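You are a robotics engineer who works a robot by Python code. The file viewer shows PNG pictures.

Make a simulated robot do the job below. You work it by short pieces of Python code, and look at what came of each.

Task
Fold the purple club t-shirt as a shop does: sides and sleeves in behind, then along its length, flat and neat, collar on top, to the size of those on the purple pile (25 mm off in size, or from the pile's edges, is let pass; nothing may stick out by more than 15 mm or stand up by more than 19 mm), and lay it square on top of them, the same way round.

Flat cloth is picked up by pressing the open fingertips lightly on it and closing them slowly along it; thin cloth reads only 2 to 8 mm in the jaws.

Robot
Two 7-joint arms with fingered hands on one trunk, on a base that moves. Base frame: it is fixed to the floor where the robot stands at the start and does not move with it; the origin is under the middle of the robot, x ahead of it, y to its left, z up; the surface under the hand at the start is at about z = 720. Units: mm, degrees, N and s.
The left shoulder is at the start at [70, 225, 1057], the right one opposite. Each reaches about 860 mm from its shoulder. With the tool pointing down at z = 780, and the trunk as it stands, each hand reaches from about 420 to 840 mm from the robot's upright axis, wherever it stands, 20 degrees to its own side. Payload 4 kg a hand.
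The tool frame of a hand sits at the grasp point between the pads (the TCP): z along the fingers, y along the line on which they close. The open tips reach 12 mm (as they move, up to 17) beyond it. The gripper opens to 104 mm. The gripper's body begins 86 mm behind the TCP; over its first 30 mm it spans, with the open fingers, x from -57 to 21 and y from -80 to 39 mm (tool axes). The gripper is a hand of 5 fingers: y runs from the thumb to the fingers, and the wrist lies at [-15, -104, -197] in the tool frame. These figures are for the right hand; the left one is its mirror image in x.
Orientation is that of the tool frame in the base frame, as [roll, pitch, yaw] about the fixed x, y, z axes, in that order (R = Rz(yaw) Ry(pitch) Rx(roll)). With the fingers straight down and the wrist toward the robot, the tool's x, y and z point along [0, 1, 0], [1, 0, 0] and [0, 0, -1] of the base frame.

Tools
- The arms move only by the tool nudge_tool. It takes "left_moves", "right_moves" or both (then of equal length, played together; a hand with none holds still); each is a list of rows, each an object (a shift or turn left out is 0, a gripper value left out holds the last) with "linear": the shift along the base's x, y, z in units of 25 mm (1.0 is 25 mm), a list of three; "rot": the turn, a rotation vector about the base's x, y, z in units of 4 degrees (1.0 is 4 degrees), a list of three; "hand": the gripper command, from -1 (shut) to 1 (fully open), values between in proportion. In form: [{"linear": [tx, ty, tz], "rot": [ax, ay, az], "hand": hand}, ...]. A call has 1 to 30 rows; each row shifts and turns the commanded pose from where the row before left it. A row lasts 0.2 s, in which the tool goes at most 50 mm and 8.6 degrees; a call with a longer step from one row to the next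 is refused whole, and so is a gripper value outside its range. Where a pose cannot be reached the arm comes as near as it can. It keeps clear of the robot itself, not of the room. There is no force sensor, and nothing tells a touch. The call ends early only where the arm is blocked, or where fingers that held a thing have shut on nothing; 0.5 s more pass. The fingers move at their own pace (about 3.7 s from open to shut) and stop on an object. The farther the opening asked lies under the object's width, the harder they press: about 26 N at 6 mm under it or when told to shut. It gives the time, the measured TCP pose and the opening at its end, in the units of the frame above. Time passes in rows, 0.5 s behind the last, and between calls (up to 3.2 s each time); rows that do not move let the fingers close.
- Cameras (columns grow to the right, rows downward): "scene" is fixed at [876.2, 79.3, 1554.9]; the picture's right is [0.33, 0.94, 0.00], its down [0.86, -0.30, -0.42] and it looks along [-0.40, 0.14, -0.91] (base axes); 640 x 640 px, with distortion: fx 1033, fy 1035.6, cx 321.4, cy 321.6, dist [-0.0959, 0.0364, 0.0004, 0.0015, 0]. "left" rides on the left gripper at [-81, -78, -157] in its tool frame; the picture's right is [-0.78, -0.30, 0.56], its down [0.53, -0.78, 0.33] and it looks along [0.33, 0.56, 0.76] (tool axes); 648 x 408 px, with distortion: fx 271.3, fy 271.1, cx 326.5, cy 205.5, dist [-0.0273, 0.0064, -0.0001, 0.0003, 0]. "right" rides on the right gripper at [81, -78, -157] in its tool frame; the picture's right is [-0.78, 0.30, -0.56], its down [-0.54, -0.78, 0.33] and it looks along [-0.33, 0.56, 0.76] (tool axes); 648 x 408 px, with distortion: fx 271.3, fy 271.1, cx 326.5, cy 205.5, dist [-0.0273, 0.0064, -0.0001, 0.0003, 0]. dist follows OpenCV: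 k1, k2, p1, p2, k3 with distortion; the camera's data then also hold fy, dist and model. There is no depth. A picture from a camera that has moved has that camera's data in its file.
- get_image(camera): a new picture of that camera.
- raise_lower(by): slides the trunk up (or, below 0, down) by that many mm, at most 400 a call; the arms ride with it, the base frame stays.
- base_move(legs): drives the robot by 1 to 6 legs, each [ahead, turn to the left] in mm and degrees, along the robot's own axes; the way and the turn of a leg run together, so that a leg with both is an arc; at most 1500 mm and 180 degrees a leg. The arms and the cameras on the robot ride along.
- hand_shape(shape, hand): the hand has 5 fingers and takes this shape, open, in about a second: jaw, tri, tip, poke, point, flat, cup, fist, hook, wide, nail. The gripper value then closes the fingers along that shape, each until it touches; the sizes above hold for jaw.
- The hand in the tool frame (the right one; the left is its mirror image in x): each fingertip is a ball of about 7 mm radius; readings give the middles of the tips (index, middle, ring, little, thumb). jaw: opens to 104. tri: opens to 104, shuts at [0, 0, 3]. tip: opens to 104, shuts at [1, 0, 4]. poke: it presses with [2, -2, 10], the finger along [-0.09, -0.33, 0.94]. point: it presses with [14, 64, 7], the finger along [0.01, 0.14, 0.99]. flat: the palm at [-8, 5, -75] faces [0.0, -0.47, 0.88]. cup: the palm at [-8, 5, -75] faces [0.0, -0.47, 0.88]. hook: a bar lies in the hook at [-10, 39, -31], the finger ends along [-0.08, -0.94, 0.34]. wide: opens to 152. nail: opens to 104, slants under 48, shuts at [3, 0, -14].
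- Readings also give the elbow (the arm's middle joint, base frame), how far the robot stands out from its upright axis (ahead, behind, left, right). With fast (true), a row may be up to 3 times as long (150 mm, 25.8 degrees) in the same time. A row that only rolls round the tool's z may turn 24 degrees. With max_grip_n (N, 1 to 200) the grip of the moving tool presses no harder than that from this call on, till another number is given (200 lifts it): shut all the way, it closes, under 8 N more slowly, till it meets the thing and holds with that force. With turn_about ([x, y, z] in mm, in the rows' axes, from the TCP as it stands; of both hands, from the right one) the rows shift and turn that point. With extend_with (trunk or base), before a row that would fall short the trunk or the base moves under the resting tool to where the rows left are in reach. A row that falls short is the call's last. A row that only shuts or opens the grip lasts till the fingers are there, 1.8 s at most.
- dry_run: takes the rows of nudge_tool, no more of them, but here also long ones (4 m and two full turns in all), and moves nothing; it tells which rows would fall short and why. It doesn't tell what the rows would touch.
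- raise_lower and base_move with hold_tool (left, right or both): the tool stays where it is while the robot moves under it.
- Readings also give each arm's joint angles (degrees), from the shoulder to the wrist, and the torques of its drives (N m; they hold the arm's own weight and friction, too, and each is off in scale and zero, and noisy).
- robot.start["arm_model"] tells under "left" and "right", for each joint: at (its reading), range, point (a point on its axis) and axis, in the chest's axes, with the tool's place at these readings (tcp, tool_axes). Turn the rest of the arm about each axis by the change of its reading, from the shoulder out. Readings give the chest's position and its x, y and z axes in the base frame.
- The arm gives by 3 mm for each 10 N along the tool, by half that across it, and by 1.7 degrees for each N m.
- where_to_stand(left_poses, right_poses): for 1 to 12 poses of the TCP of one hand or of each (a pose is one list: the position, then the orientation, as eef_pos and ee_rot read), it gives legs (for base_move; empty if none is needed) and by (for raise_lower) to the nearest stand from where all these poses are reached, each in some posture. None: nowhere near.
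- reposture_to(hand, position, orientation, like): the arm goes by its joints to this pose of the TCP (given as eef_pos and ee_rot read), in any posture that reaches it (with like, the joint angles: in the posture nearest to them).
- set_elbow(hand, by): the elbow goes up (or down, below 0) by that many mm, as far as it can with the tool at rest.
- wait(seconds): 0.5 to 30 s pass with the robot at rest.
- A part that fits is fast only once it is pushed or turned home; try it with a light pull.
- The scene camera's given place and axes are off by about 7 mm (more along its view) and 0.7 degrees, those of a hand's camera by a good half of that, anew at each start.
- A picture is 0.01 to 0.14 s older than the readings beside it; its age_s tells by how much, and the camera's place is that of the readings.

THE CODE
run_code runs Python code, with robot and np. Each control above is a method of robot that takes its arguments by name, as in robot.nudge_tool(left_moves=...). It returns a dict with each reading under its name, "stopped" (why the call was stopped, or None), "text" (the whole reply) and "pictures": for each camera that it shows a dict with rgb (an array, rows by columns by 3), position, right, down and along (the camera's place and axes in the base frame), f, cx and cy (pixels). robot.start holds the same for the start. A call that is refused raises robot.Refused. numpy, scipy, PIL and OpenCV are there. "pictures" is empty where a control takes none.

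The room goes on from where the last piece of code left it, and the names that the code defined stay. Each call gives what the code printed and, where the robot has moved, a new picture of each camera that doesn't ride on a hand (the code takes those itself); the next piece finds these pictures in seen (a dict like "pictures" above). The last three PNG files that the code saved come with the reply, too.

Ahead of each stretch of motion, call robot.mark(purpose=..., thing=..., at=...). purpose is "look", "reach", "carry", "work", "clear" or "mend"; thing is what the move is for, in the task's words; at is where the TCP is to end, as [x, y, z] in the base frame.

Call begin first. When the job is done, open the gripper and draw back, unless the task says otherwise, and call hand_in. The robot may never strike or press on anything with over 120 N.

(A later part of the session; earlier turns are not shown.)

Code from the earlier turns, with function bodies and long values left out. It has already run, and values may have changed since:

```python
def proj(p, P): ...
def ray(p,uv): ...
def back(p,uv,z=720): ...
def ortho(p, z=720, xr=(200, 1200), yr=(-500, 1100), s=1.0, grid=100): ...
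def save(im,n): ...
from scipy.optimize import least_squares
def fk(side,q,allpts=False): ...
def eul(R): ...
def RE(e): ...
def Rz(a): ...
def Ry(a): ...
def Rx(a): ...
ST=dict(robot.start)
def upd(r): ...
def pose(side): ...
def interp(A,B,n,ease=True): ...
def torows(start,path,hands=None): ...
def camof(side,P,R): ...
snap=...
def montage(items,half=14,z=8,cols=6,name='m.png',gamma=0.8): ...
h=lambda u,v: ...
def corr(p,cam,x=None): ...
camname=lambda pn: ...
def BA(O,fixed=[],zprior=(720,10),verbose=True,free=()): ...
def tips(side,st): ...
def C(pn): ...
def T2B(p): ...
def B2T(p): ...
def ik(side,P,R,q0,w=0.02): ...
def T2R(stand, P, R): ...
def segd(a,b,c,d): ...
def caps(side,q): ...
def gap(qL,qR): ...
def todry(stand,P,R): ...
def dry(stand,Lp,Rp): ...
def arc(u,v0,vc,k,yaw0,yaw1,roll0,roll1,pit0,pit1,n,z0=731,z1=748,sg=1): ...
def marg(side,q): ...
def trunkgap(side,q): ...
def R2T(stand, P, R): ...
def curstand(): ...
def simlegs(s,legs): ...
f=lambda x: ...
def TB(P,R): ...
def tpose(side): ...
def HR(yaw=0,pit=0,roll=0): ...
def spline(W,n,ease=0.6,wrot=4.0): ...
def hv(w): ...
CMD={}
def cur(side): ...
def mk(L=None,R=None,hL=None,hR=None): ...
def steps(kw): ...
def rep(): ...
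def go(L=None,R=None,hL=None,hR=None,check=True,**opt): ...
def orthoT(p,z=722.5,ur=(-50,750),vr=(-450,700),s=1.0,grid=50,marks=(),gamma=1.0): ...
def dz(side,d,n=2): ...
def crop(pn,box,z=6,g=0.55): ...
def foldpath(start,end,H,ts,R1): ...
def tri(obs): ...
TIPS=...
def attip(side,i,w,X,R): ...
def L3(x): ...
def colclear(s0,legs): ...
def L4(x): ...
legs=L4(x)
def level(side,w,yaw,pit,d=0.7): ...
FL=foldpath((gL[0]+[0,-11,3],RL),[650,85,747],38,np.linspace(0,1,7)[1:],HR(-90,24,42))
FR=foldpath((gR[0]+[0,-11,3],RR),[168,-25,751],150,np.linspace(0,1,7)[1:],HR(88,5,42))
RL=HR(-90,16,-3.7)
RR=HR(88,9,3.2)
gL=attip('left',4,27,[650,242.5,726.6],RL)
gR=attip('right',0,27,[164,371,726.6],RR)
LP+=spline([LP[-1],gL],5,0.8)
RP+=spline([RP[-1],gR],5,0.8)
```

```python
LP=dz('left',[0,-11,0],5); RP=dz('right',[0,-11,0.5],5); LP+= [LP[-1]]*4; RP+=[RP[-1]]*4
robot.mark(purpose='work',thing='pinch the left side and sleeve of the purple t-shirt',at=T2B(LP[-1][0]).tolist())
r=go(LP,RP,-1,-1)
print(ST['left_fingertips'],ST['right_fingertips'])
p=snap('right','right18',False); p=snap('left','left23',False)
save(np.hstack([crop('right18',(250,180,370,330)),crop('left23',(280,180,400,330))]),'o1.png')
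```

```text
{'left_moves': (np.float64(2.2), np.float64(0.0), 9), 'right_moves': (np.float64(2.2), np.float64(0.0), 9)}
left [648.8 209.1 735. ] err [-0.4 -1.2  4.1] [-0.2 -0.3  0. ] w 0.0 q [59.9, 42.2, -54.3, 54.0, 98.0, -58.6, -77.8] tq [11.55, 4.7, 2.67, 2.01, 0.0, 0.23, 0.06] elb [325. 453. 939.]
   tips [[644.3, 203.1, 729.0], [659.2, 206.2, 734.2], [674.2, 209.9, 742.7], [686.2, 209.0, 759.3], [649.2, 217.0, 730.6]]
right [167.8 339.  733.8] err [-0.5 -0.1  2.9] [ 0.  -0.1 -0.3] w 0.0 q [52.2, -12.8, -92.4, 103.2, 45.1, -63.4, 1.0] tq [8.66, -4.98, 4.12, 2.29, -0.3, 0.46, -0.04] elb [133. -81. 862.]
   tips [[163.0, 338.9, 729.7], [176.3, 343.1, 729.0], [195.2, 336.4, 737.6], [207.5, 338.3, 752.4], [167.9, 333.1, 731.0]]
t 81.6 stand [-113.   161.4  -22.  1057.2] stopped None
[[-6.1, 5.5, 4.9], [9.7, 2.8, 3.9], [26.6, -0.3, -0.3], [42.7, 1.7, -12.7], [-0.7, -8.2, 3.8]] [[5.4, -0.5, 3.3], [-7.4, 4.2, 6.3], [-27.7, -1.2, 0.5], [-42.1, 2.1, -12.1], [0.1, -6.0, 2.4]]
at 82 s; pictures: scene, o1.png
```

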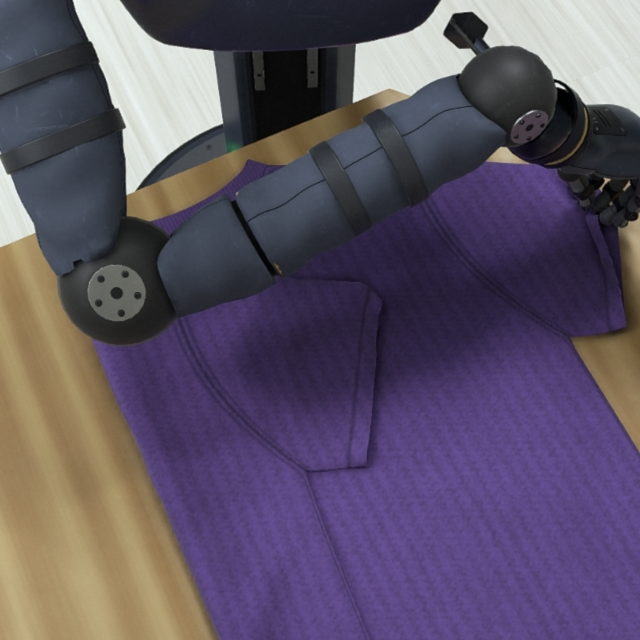

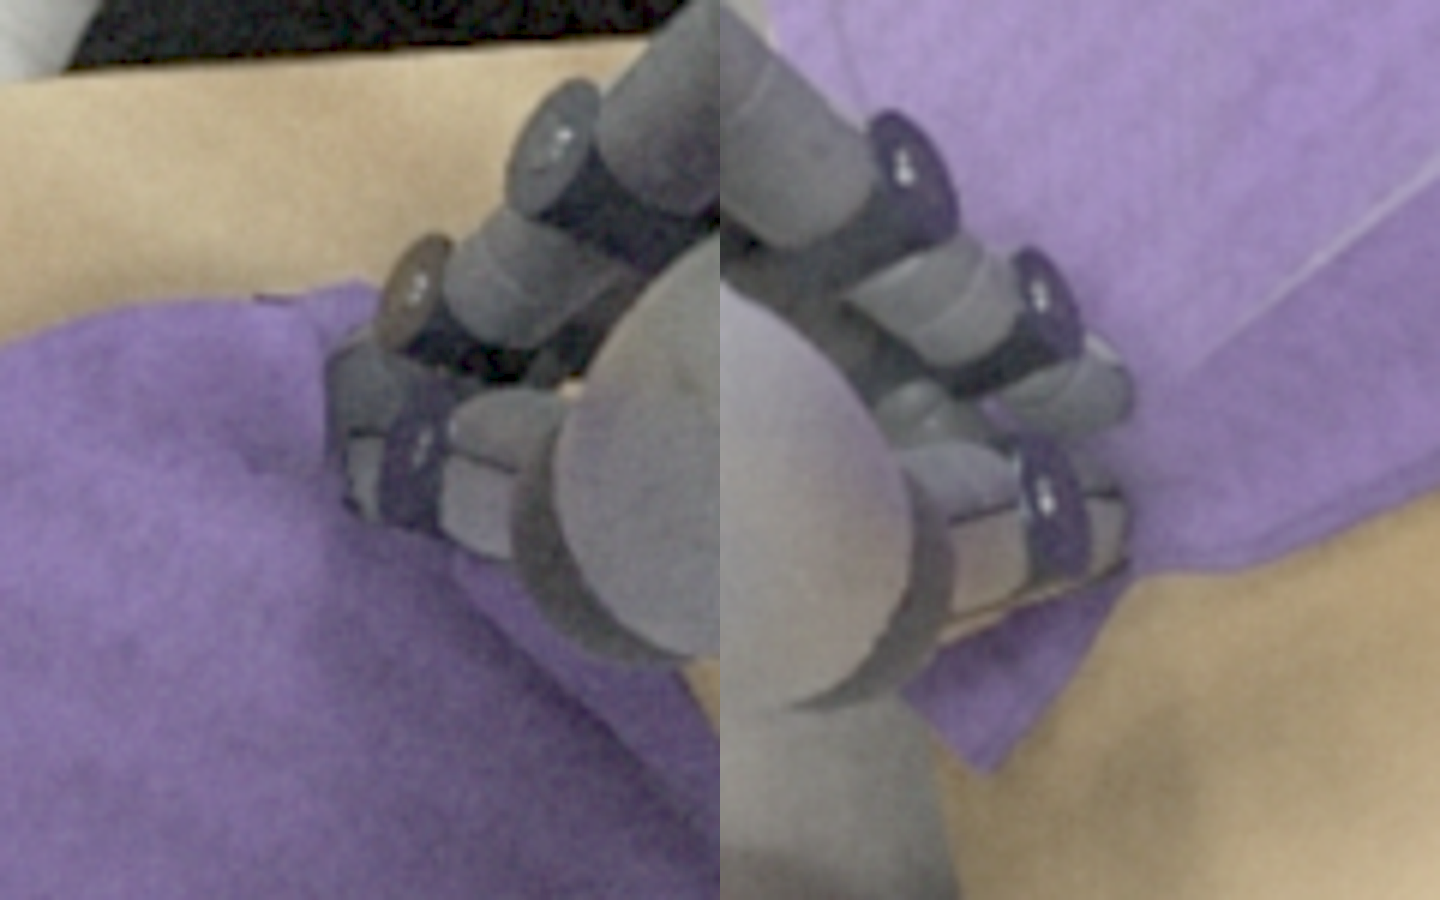

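```python
SL=(np.array([649,209.5,734.5]),cur('left')[1]); SR=(np.array([168,339,733.8]),cur('right')[1])
EL=([650,92,748],HR(-90,24,42)); ER=([168,-2,753],HR(88,5,42))
ts=np.linspace(0,1,29)[1:]
FL=foldpath(SL,EL[0],42,ts,EL[1]); FR=foldpath(SR,ER[0],135,ts,ER[1])
robot.mark(purpose='work',thing='fold the left side and sleeve of the purple t-shirt in',at=T2B(EL[0]).tolist())
r=go(FL[:4],FR[:4])
print(ST['left_fingertips'],ST['right_fingertips'])
p=snap('right','right19'); p=snap('left','left24')
```

```text
{'left_moves': (np.float64(8.9), np.float64(1.7), 4), 'right_moves': (np.float64(18.8), np.float64(1.4), 4)}
left [648.2 203.7 754.1] err [-0.8  0.  -0.6] [-0.   0.1 -0.1] w 0.0 q [64.3, 42.0, -58.4, 57.5, 90.9, -61.2, -70.4] tq [15.53, 4.27, 4.71, 2.59, 0.26, 0.53, 0.13] elb [333. 448. 955.]
   tips [[642.1, 198.3, 747.0], [659.9, 199.9, 753.9], [673.6, 203.4, 762.2], [685.3, 200.5, 778.6], [649.4, 210.5, 751.2]]
right [168.1 321.  795.3] err [ 0.1 -1.1  0.2] [-0.1 -0.  -0.1] w 0.0 q [58.6, -8.9, -87.3, 111.6, 51.2, -62.4, 4.2] tq [11.39, -6.13, 6.85, 3.21, -0.17, 0.81, 0.02] elb [ 149. -111.  890.]
   tips [[163.2, 321.3, 791.2], [177.9, 327.1, 789.6], [195.5, 318.3, 798.5], [208.0, 318.9, 813.4], [169.0, 316.8, 791.5]]
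t 83.1 stand [-113.   161.4  -22.  1057.1] stopped None
[[-7.8, 5.8, 4.8], [11.2, 3.7, 3.4], [26.6, -0.3, -0.3], [42.7, 1.7, -12.7], [0.1, -6.7, 3.4]] [[5.4, -0.5, 3.3], [-8.6, 5.5, 7.9], [-27.7, -1.2, 0.5], [-42.1, 2.1, -12.1], [-0.6, -4.7, 3.2]]
at 84 s; pictures: scene, right.png, left.png
```

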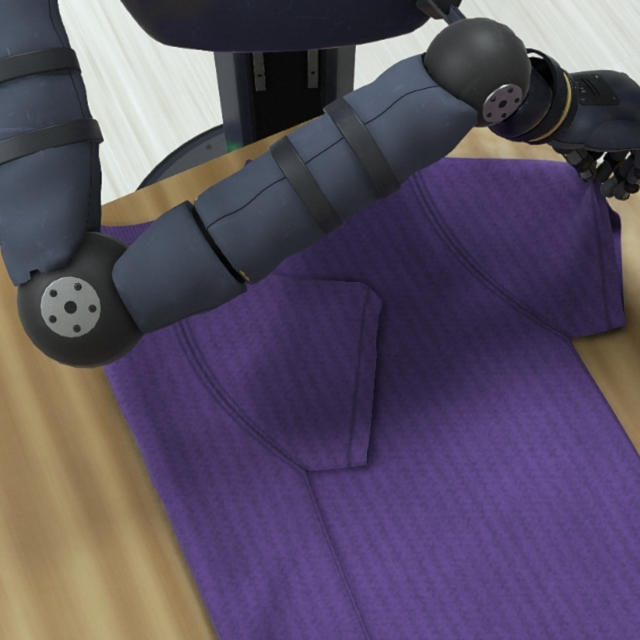

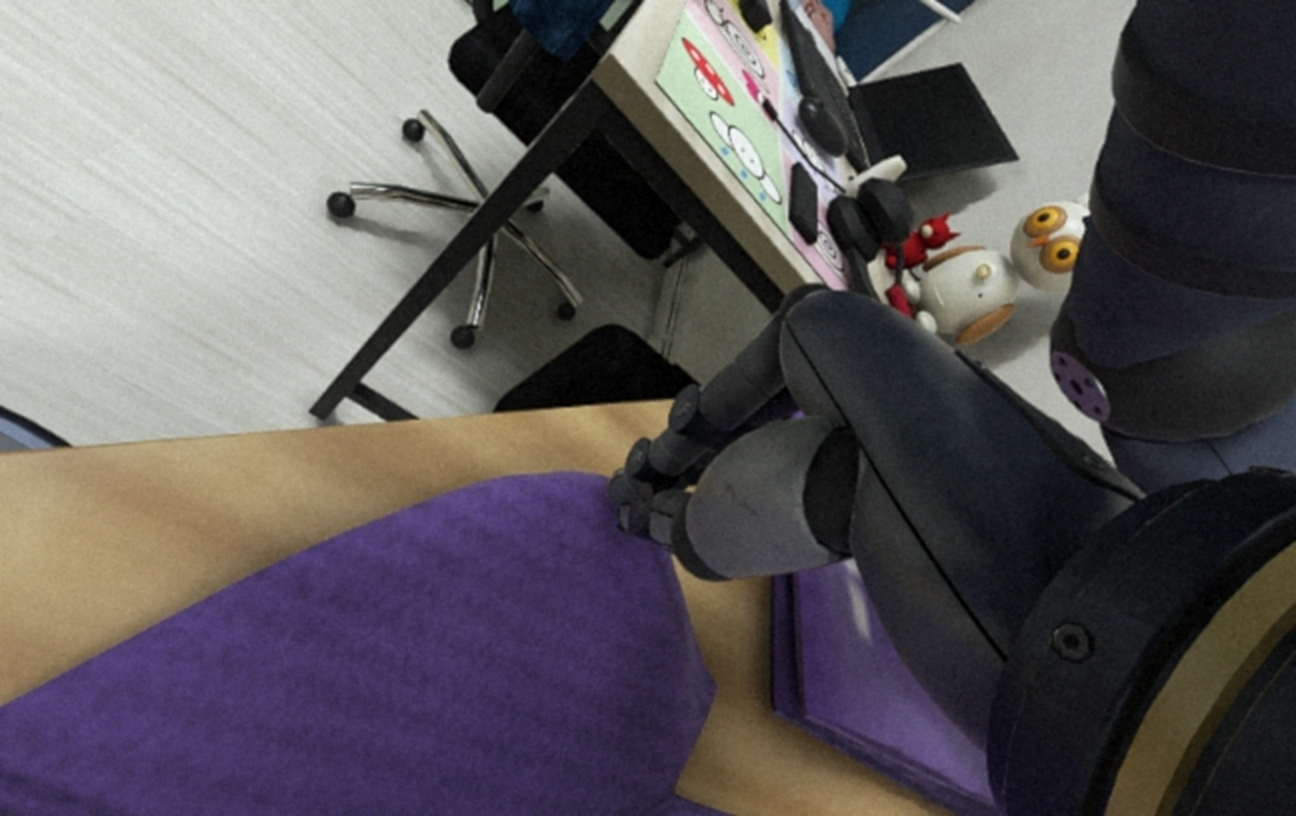

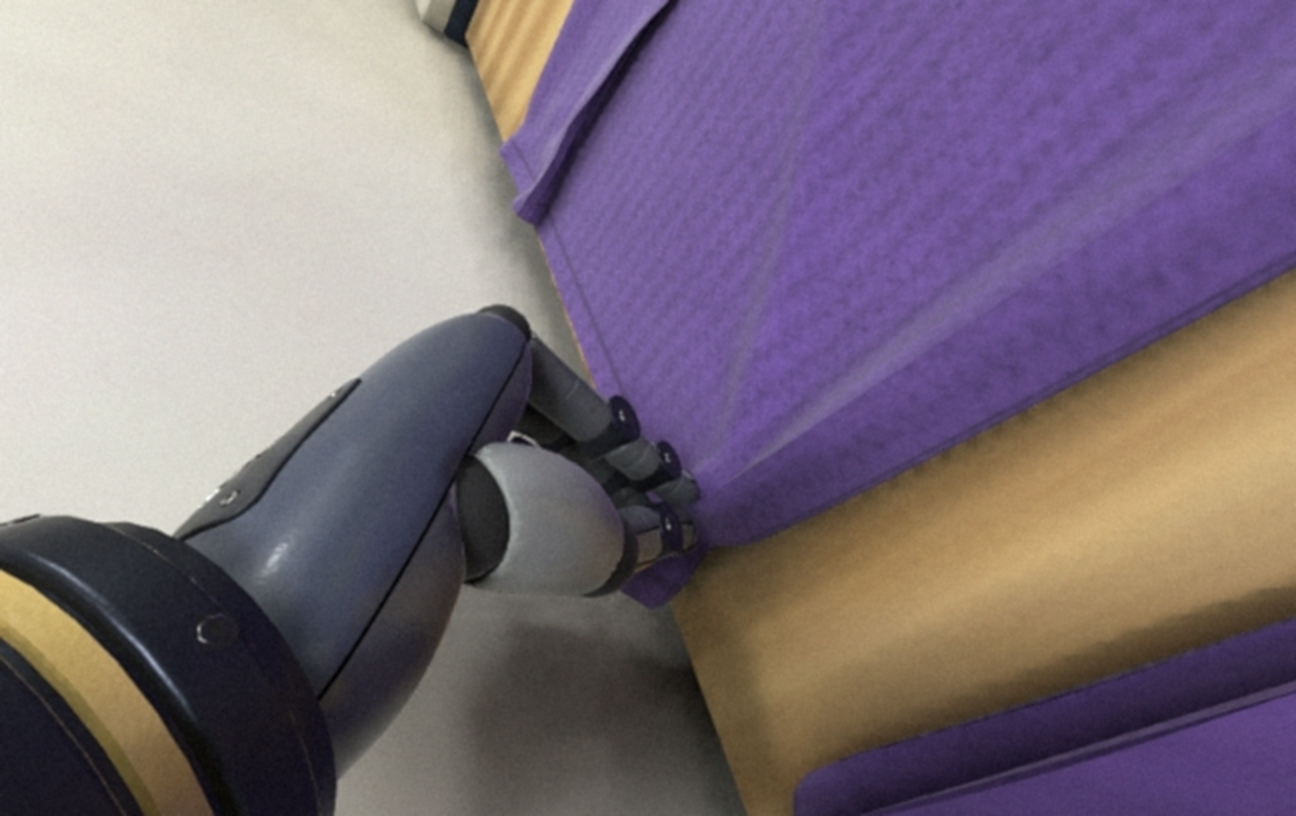

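```python
r=go(FL[4:],FR[4:])
print(ST['left_fingertips'],ST['right_fingertips'])
p=snap('right','right20'); p=snap('left','left25'); p=snap('scene','scene11',False)
a=orthoT(C('scene11'),z=728,ur=(-50,450),vr=(-200,250),s=1.6,gamma=0.7)
b=orthoT(C('left25'),z=728,ur=(220,720),vr=(-200,250),s=1.6,gamma=0.7)
save(np.hstack([a,b]),'o1.png')
```

```text
{'left_moves': (np.float64(6.6), np.float64(1.7), 24), 'right_moves': (np.float64(19.2), np.float64(1.4), 24)}
left [649.3  91.7 748.6] err [-0.7 -0.3  0.6] [-0.   0.2 -0.3] w 0.0 q [78.7, 6.7, -80.8, 27.5, 62.8, -71.7, -59.7] tq [18.59, 0.23, 1.58, 1.18, -0.39, 0.3, 0.14] elb [344. 240. 996.]
   tips [[644.1, 92.4, 739.1], [660.9, 87.9, 747.2], [673.5, 84.4, 757.0], [683.1, 70.9, 768.9], [650.8, 98.7, 750.8]]
right [167.9  -2.1 752.7] err [-0.1 -0.1 -0.3] [-0.1 -0.   0.1] w 0.0 q [26.6, 49.6, -53.3, 110.4, 129.4, -57.9, -89.7] tq [8.84, 5.63, 5.29, 3.8, 0.97, 0.0, -0.05] elb [-120. -337.  861.]
   tips [[162.9, 3.1, 751.9], [179.8, 3.4, 751.3], [196.5, -2.7, 755.2], [209.6, -9.8, 766.0], [170.1, -3.1, 746.7]]
t 89.0 stand [-113.   161.4  -22.  1057.8] stopped None
[[-7.8, 5.8, 4.8], [11.2, 3.7, 3.4], [26.6, -0.3, -0.3], [42.7, 1.7, -12.7], [0.1, -6.7, 3.4]] [[5.5, 3.1, 3.6], [-11.3, 3.5, 5.7], [-28.6, 2.2, 0.2], [-42.7, 4.6, -11.4], [-2.0, -4.7, 3.9]]
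at 90 s; pictures: scene, right.png, left.png, o1.png
```

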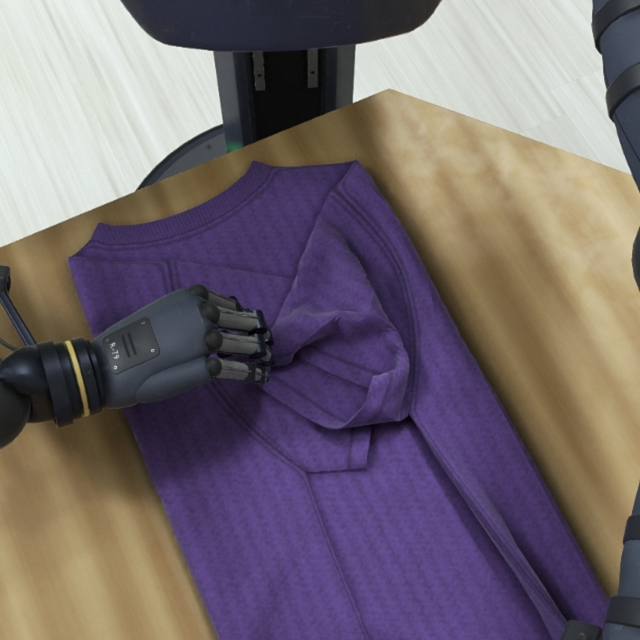

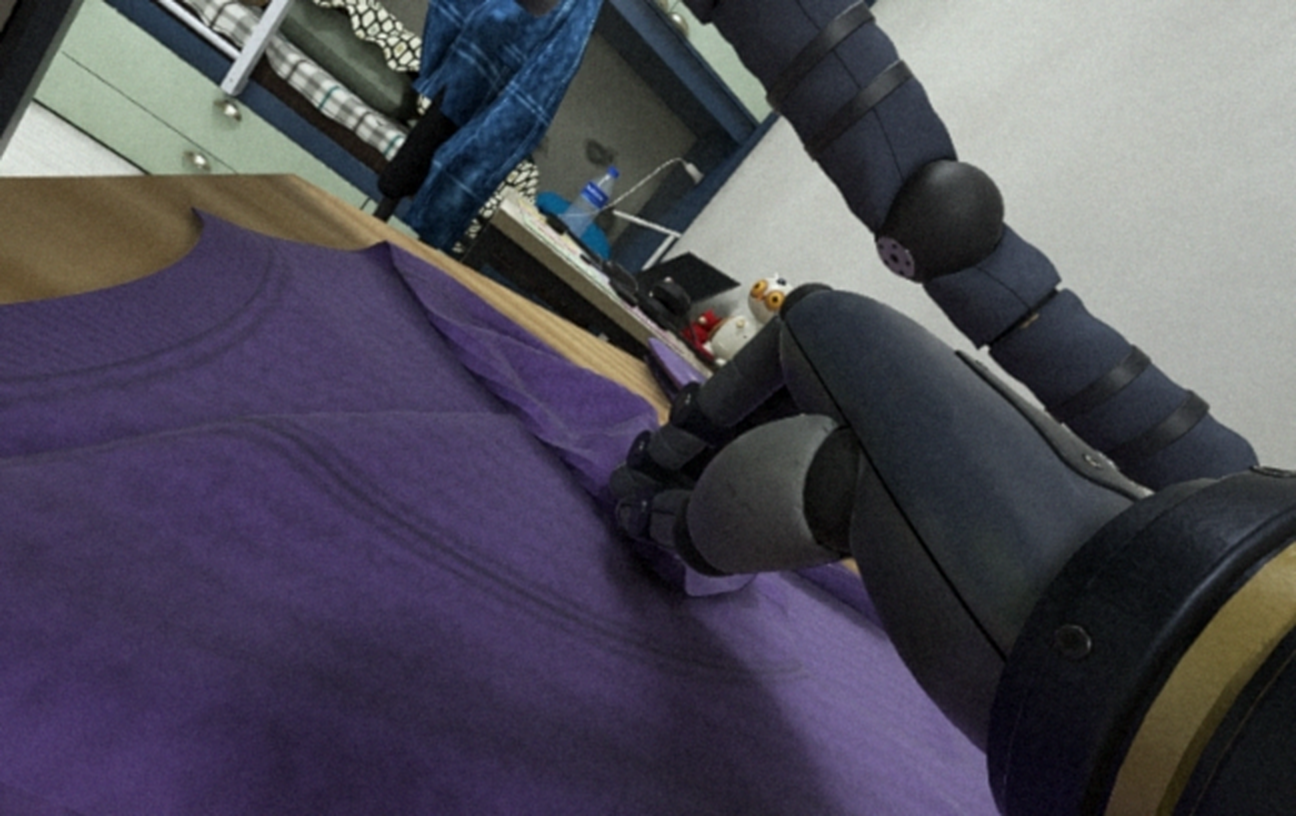

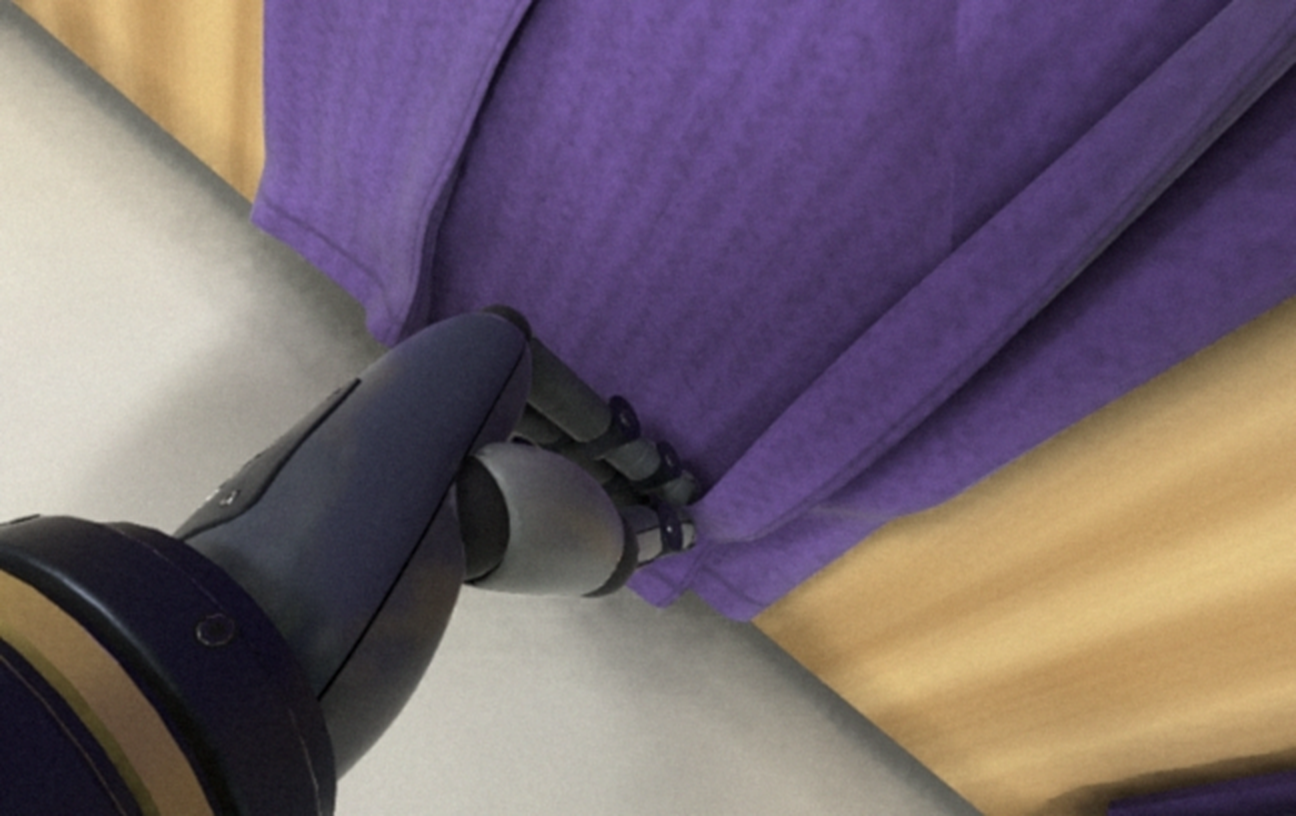

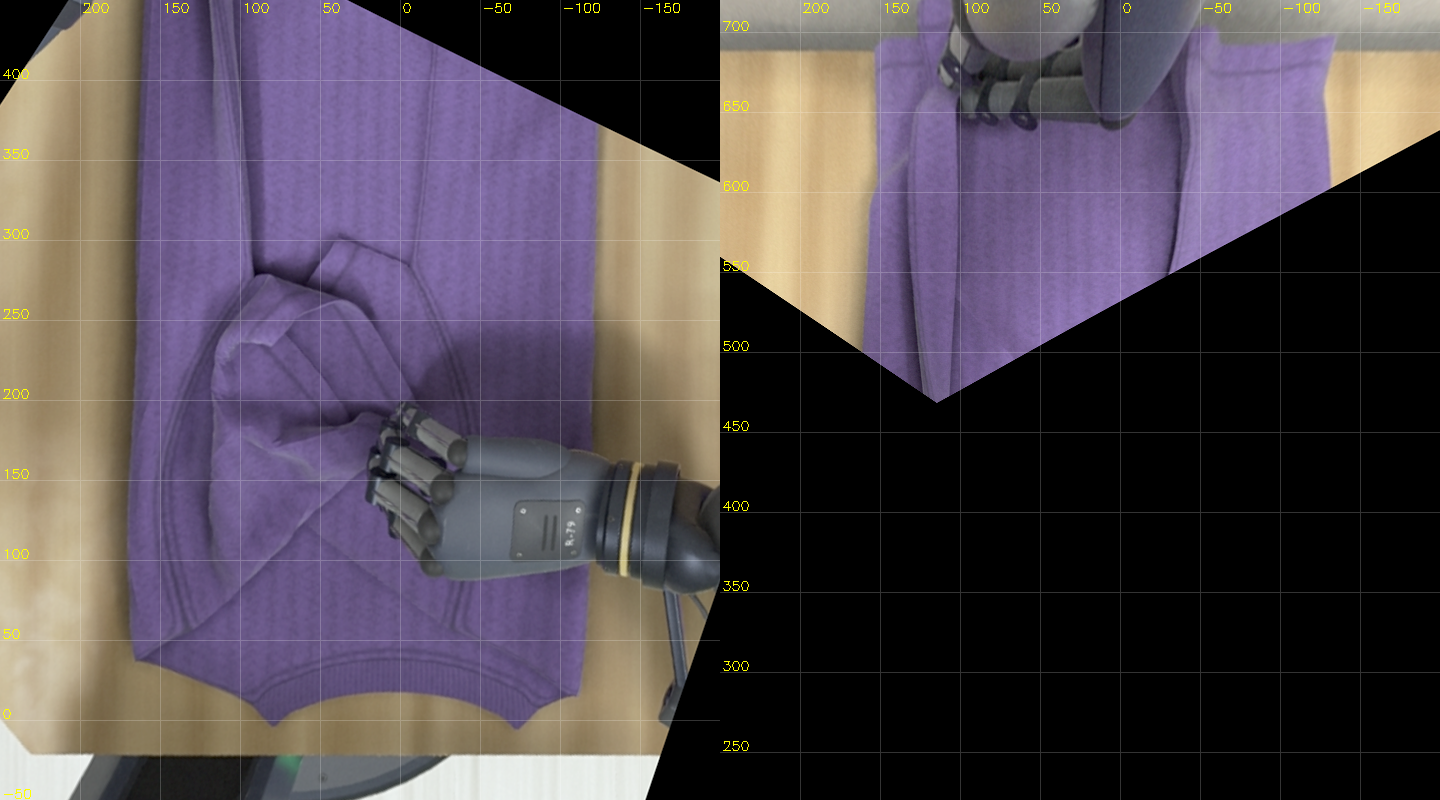

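```python
save(crop('scene11',(230,170,460,470),4,0.55),'o1.png')
save(crop('right20',(180,100,400,310),5,0.5),'o2.png')
```

```text
at 90 s; pictures: o1.png, o2.png
```

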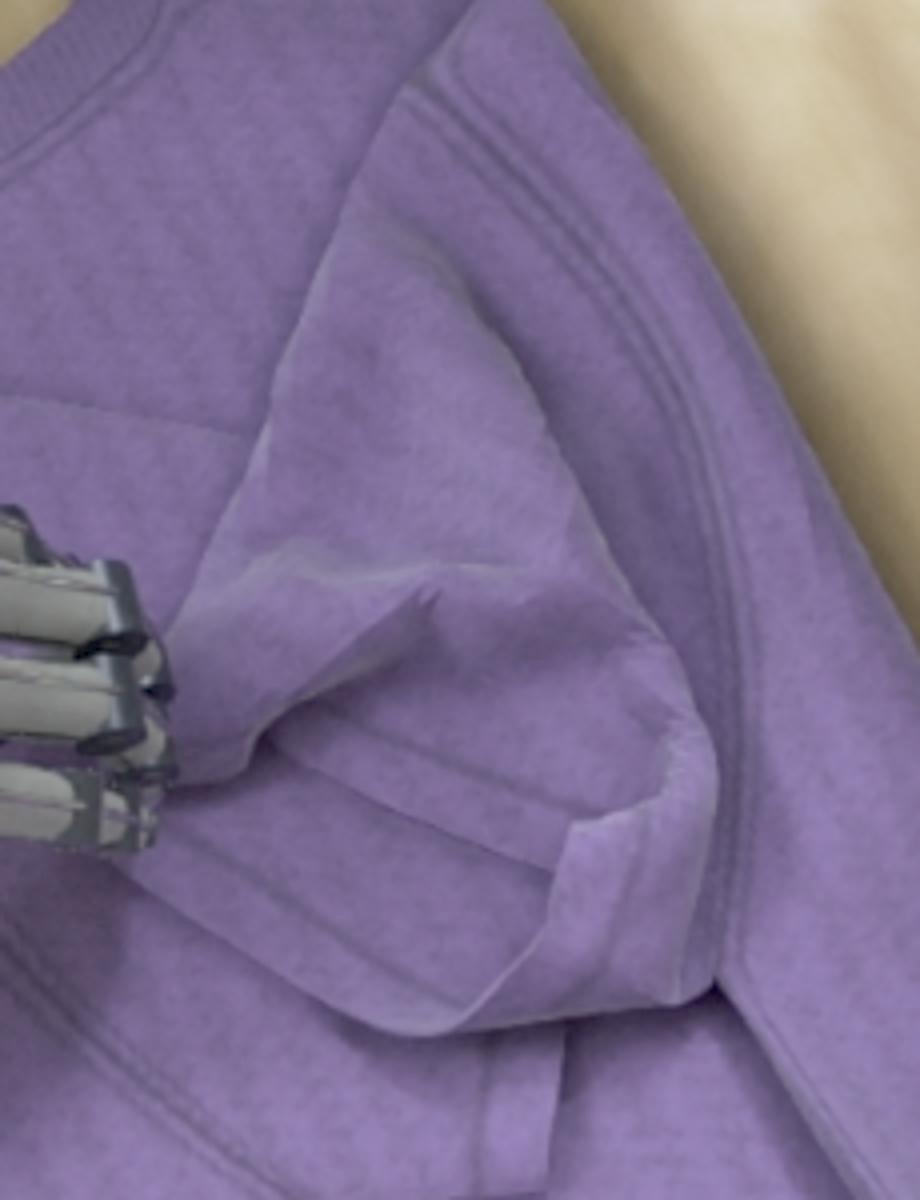

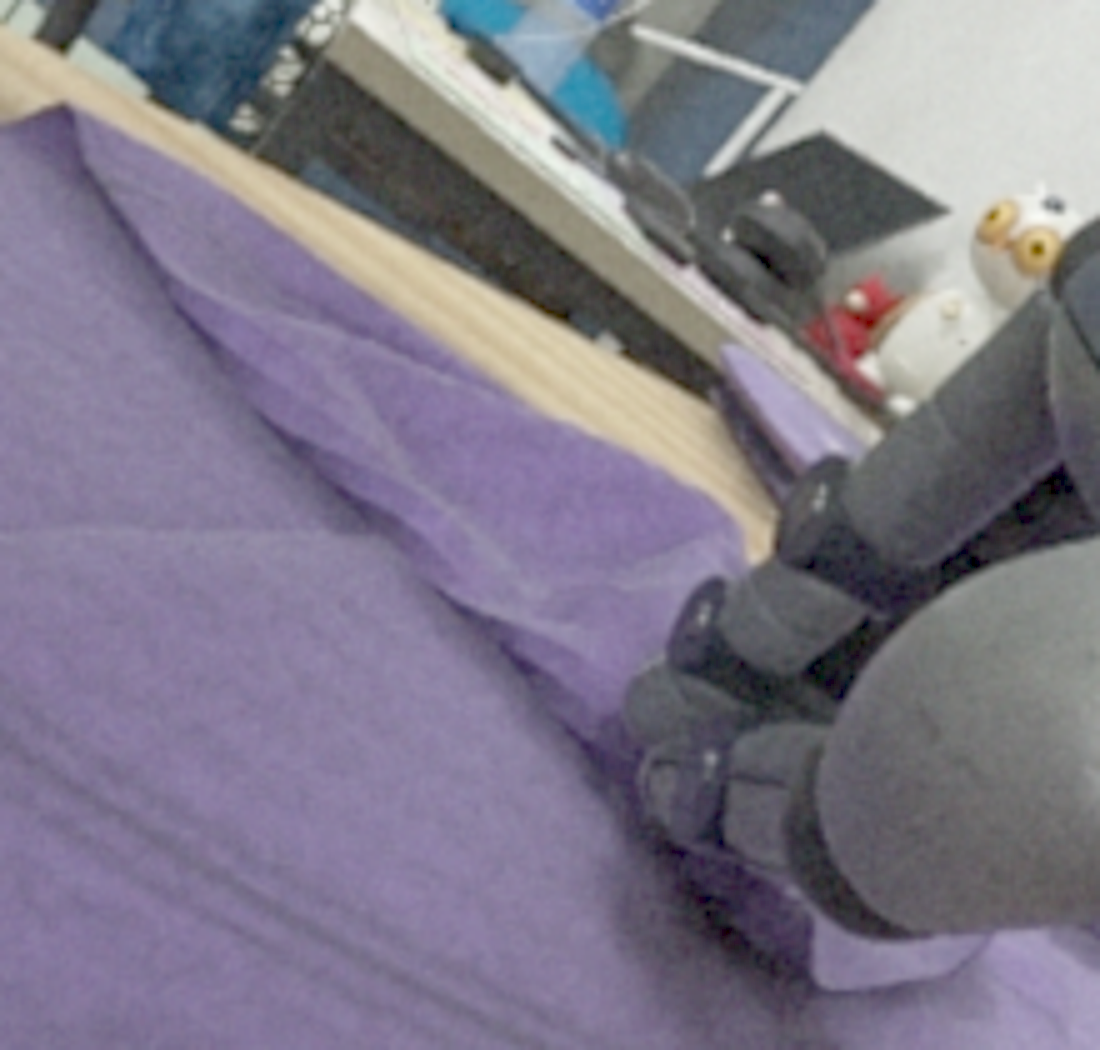

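```python
LP=spline([cur('left'),(np.array([649,68,748.]),HR(-88,32,42))],8,0.7); RP=spline([cur('right'),(np.array([166,-25,760.]),HR(92,5,44)),(np.array([163,-47,756.]),HR(96,5,45))],8,0.7)
robot.mark(purpose='work',thing='fold the left side and sleeve of the purple t-shirt in',at=T2B(LP[-1][0]).tolist())
r=go(LP,RP)
if r:
    print(ST['left_fingertips'],ST['right_fingertips'])
    p=snap('right','right21',False); p=snap('left','left26'); p=snap('scene','scene12',False)
    a=orthoT(C('scene12'),z=728,ur=(-50,450),vr=(-200,250),s=1.6,gamma=0.7)
    b=orthoT(C('left26'),z=728,ur=(220,720),vr=(-200,250),s=1.6,gamma=0.7)
    save(np.hstack([a,b]),'o1.png'); save(crop('scene12',(190,170,460,470),4,0.55),'o2.png')
```

```text
{'left_moves': (np.float64(4.1), np.float64(1.4), 8), 'right_moves': (np.float64(7.8), np.float64(1.4), 8)}
left [648.7  68.2 748.3] err [-0.3  0.2  0.3] [ 0.2 -0.  -0.1] w 0.0 q [77.3, 10.2, -83.5, 40.0, 56.7, -67.9, -51.8] tq [18.65, -0.74, 2.93, 0.45, -0.51, 0.29, 0.06] elb [348. 259. 988.]
   tips [[644.8, 69.1, 738.2], [660.1, 63.6, 748.4], [671.1, 59.4, 759.8], [678.2, 45.5, 772.9], [650.4, 75.1, 750.6]]
right [162.9 -47.7 756.2] err [-0.1 -0.7  0.2] [0.1 0.1 0. ] w 0.0 q [25.8, 50.7, -48.5, 103.6, 135.6, -71.1, -100.7] tq [10.0, 6.09, 5.73, 4.22, 1.02, 0.01, 0.07] elb [-125. -341.  865.]
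   tips [[156.2, -42.8, 755.3], [173.7, -41.8, 757.9], [191.1, -45.6, 761.4], [203.8, -51.9, 773.1], [165.8, -49.1, 752.6]]
t 91.8 stand [-113.   161.4  -22.  1057.8] stopped None
[[-7.8, 5.8, 4.8], [11.2, 3.7, 3.4], [26.6, -0.3, -0.3], [42.7, 1.7, -12.7], [0.1, -6.7, 3.4]] [[6.7, 3.5, 3.5], [-11.0, 4.2, 3.9], [-28.6, 2.2, 0.2], [-42.7, 4.6, -11.4], [-2.3, -3.8, 1.8]]
at 92 s; pictures: scene, left.png, o1.png, o2.png
```

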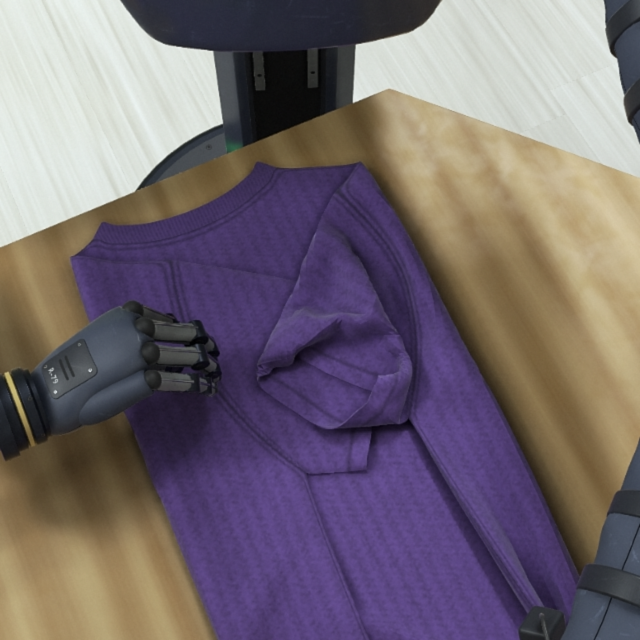

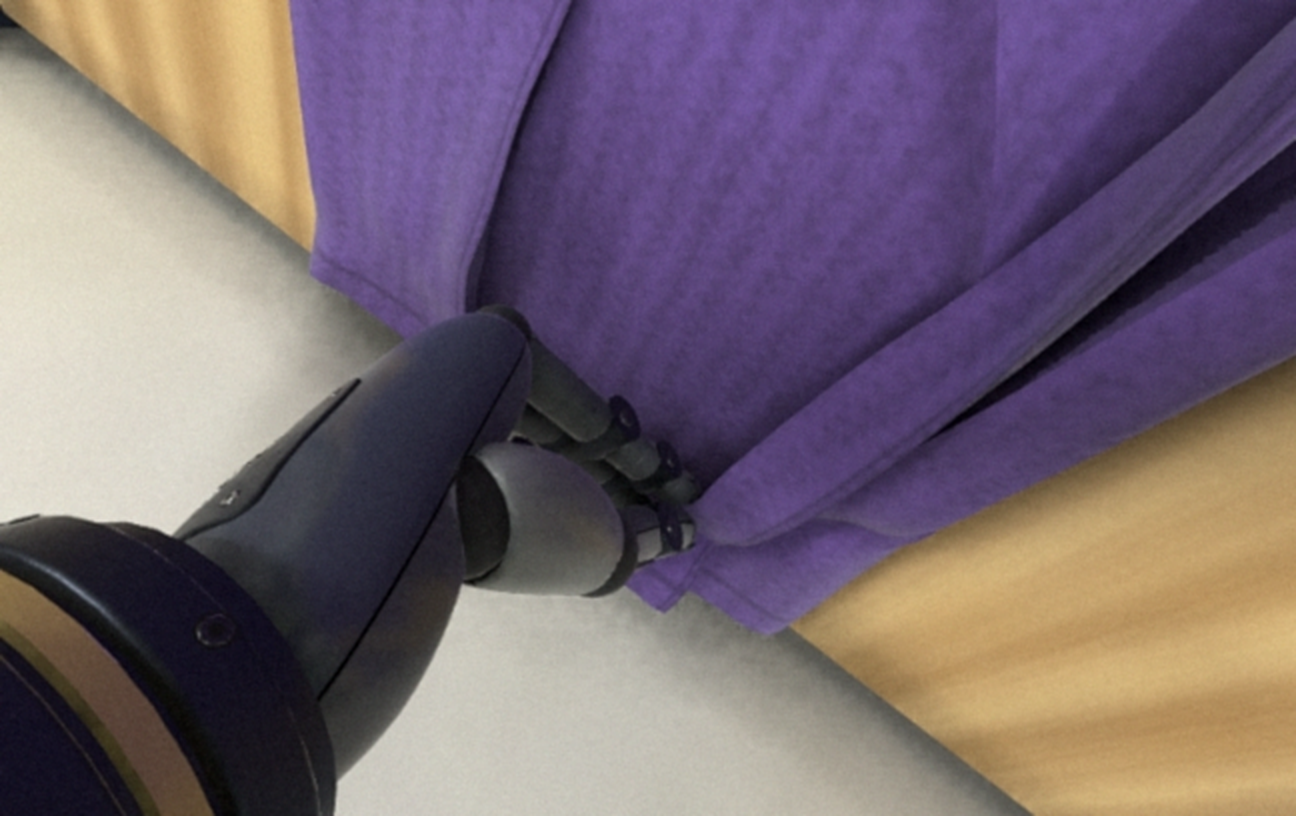

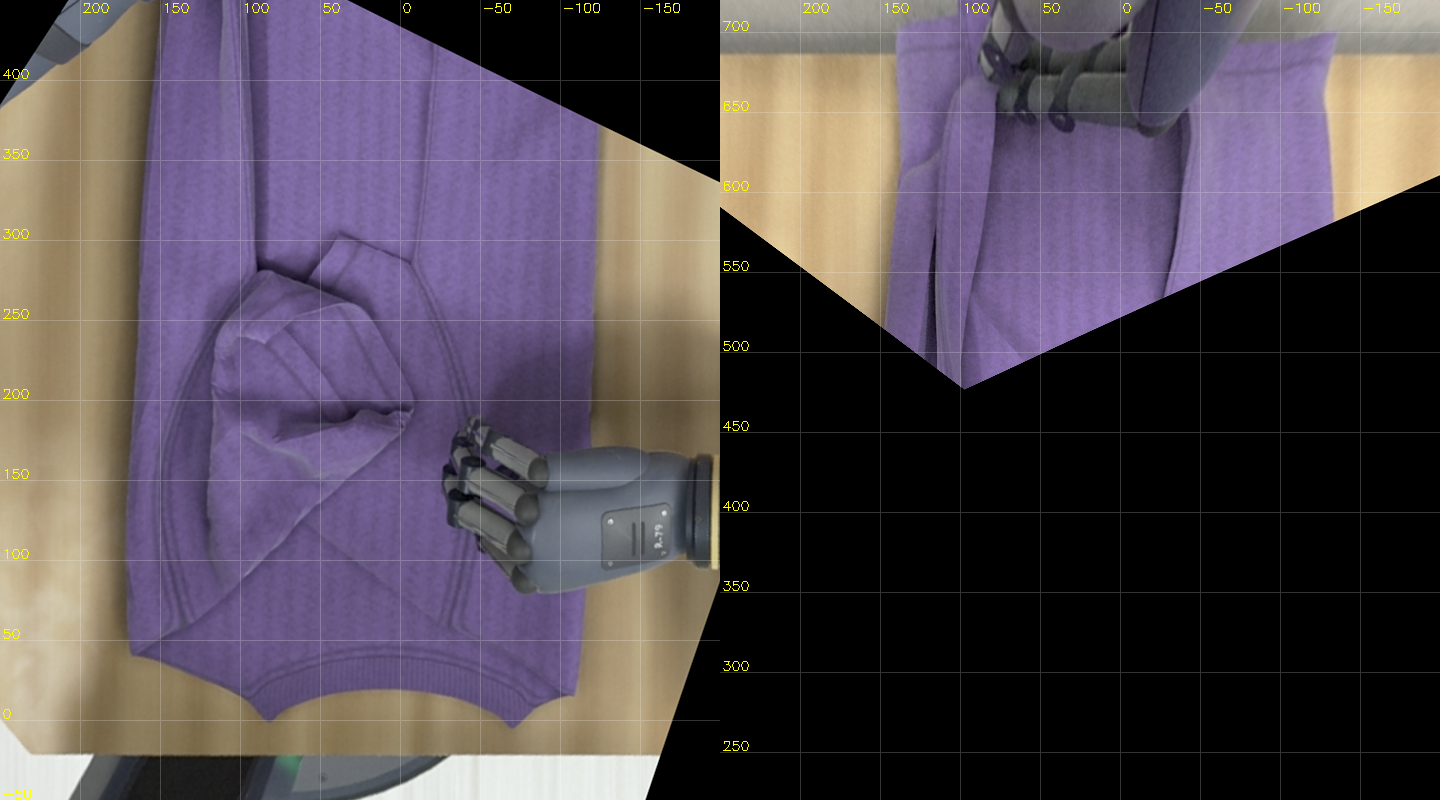

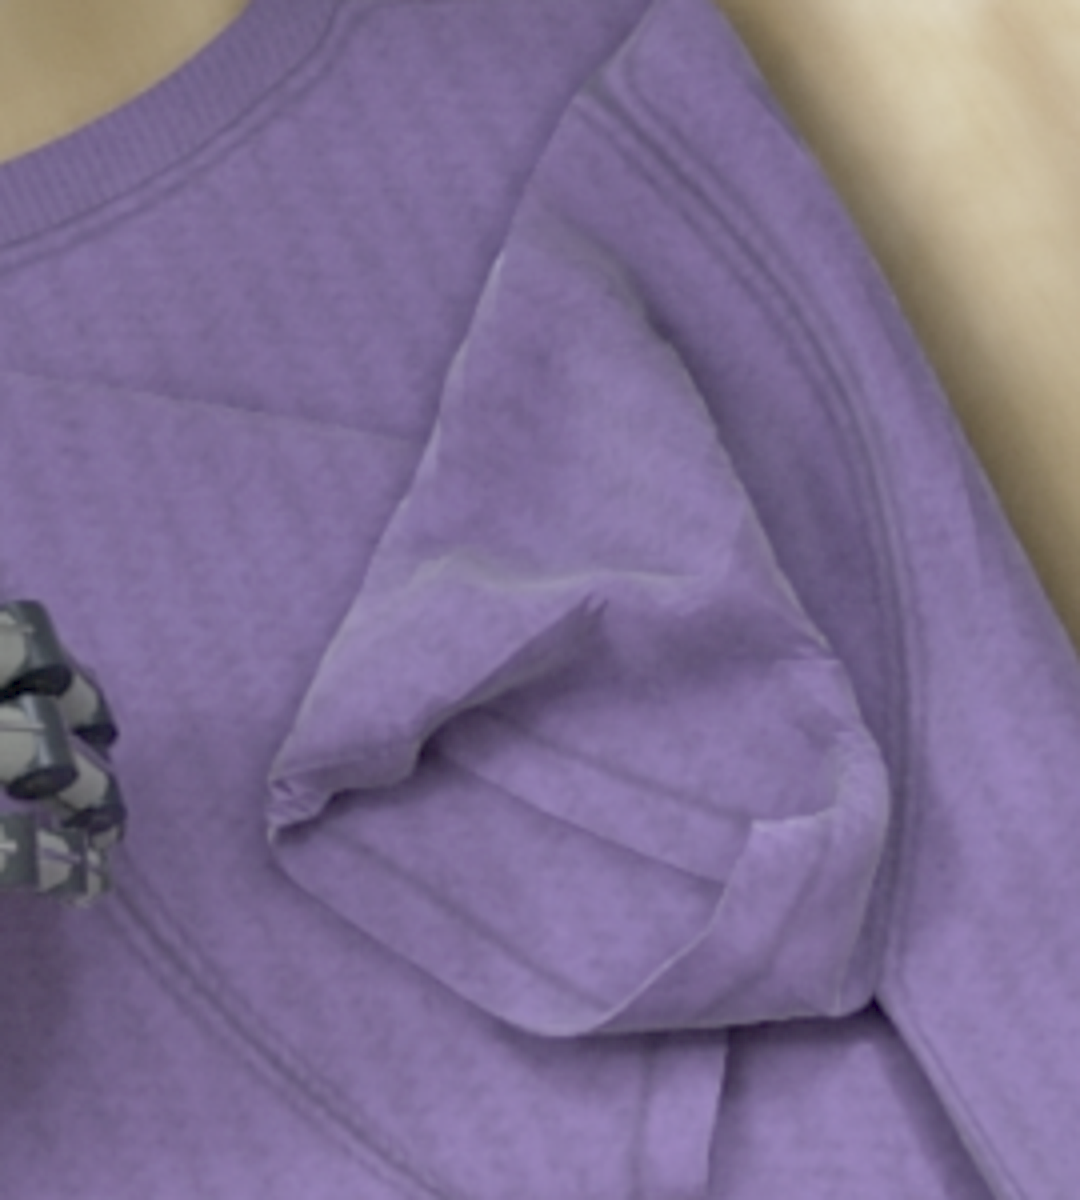

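```python
gR=(np.array([187,-2,778.]),HR(88,5,1.5))
robot.mark(purpose='mend',thing='pinch the left sleeve of the purple t-shirt anew',at=T2B(gR[0]).tolist())
RP=spline([cur('right'),(np.array([175,-35,778.]),HR(92,5,25)),gR],9,0.6)
r=go(None,RP,None,hv(38))
p=snap('right','right22'); p=snap('scene','scene13',False)
save(crop('right22',(200,150,400,330),5,0.5),'o2.png')
```

```text
{'right_moves': (np.float64(8.7), np.float64(6.5), 9)}
left [648.6  67.9 748.5] err [-0.4 -0.1  0.5] [ 0.1  0.1 -0.1] w 0.0 q [77.4, 10.2, -83.4, 39.9, 56.8, -67.9, -52.0] tq [18.02, -0.15, 2.83, 0.68, -0.5, 0.42, 0.03] elb [348. 259. 988.]
   tips [[644.7, 68.8, 738.4], [660.0, 63.3, 748.6], [670.9, 59.1, 759.9], [678.1, 45.3, 773.1], [650.3, 74.8, 750.8]]
right [187.   -2.5 778.2] err [-0.  -0.5  0.2] [ 0.1 -0.1 -0.1] w 38.2 q [54.1, 42.5, -67.0, 125.8, 86.0, -67.9, -37.9] tq [11.67, 2.02, 6.07, 2.55, 0.38, 0.8, -0.07] elb [ -16. -347.  914.]
   tips [[183.1, 23.5, 775.0], [199.2, 24.4, 775.7], [215.1, 22.6, 781.2], [229.6, 24.2, 794.5], [187.5, -29.6, 774.7]]
t 94.7 stand [-113.   161.4  -22.  1057.5] stopped None
at 95 s; pictures: scene, right.png, o2.png
```

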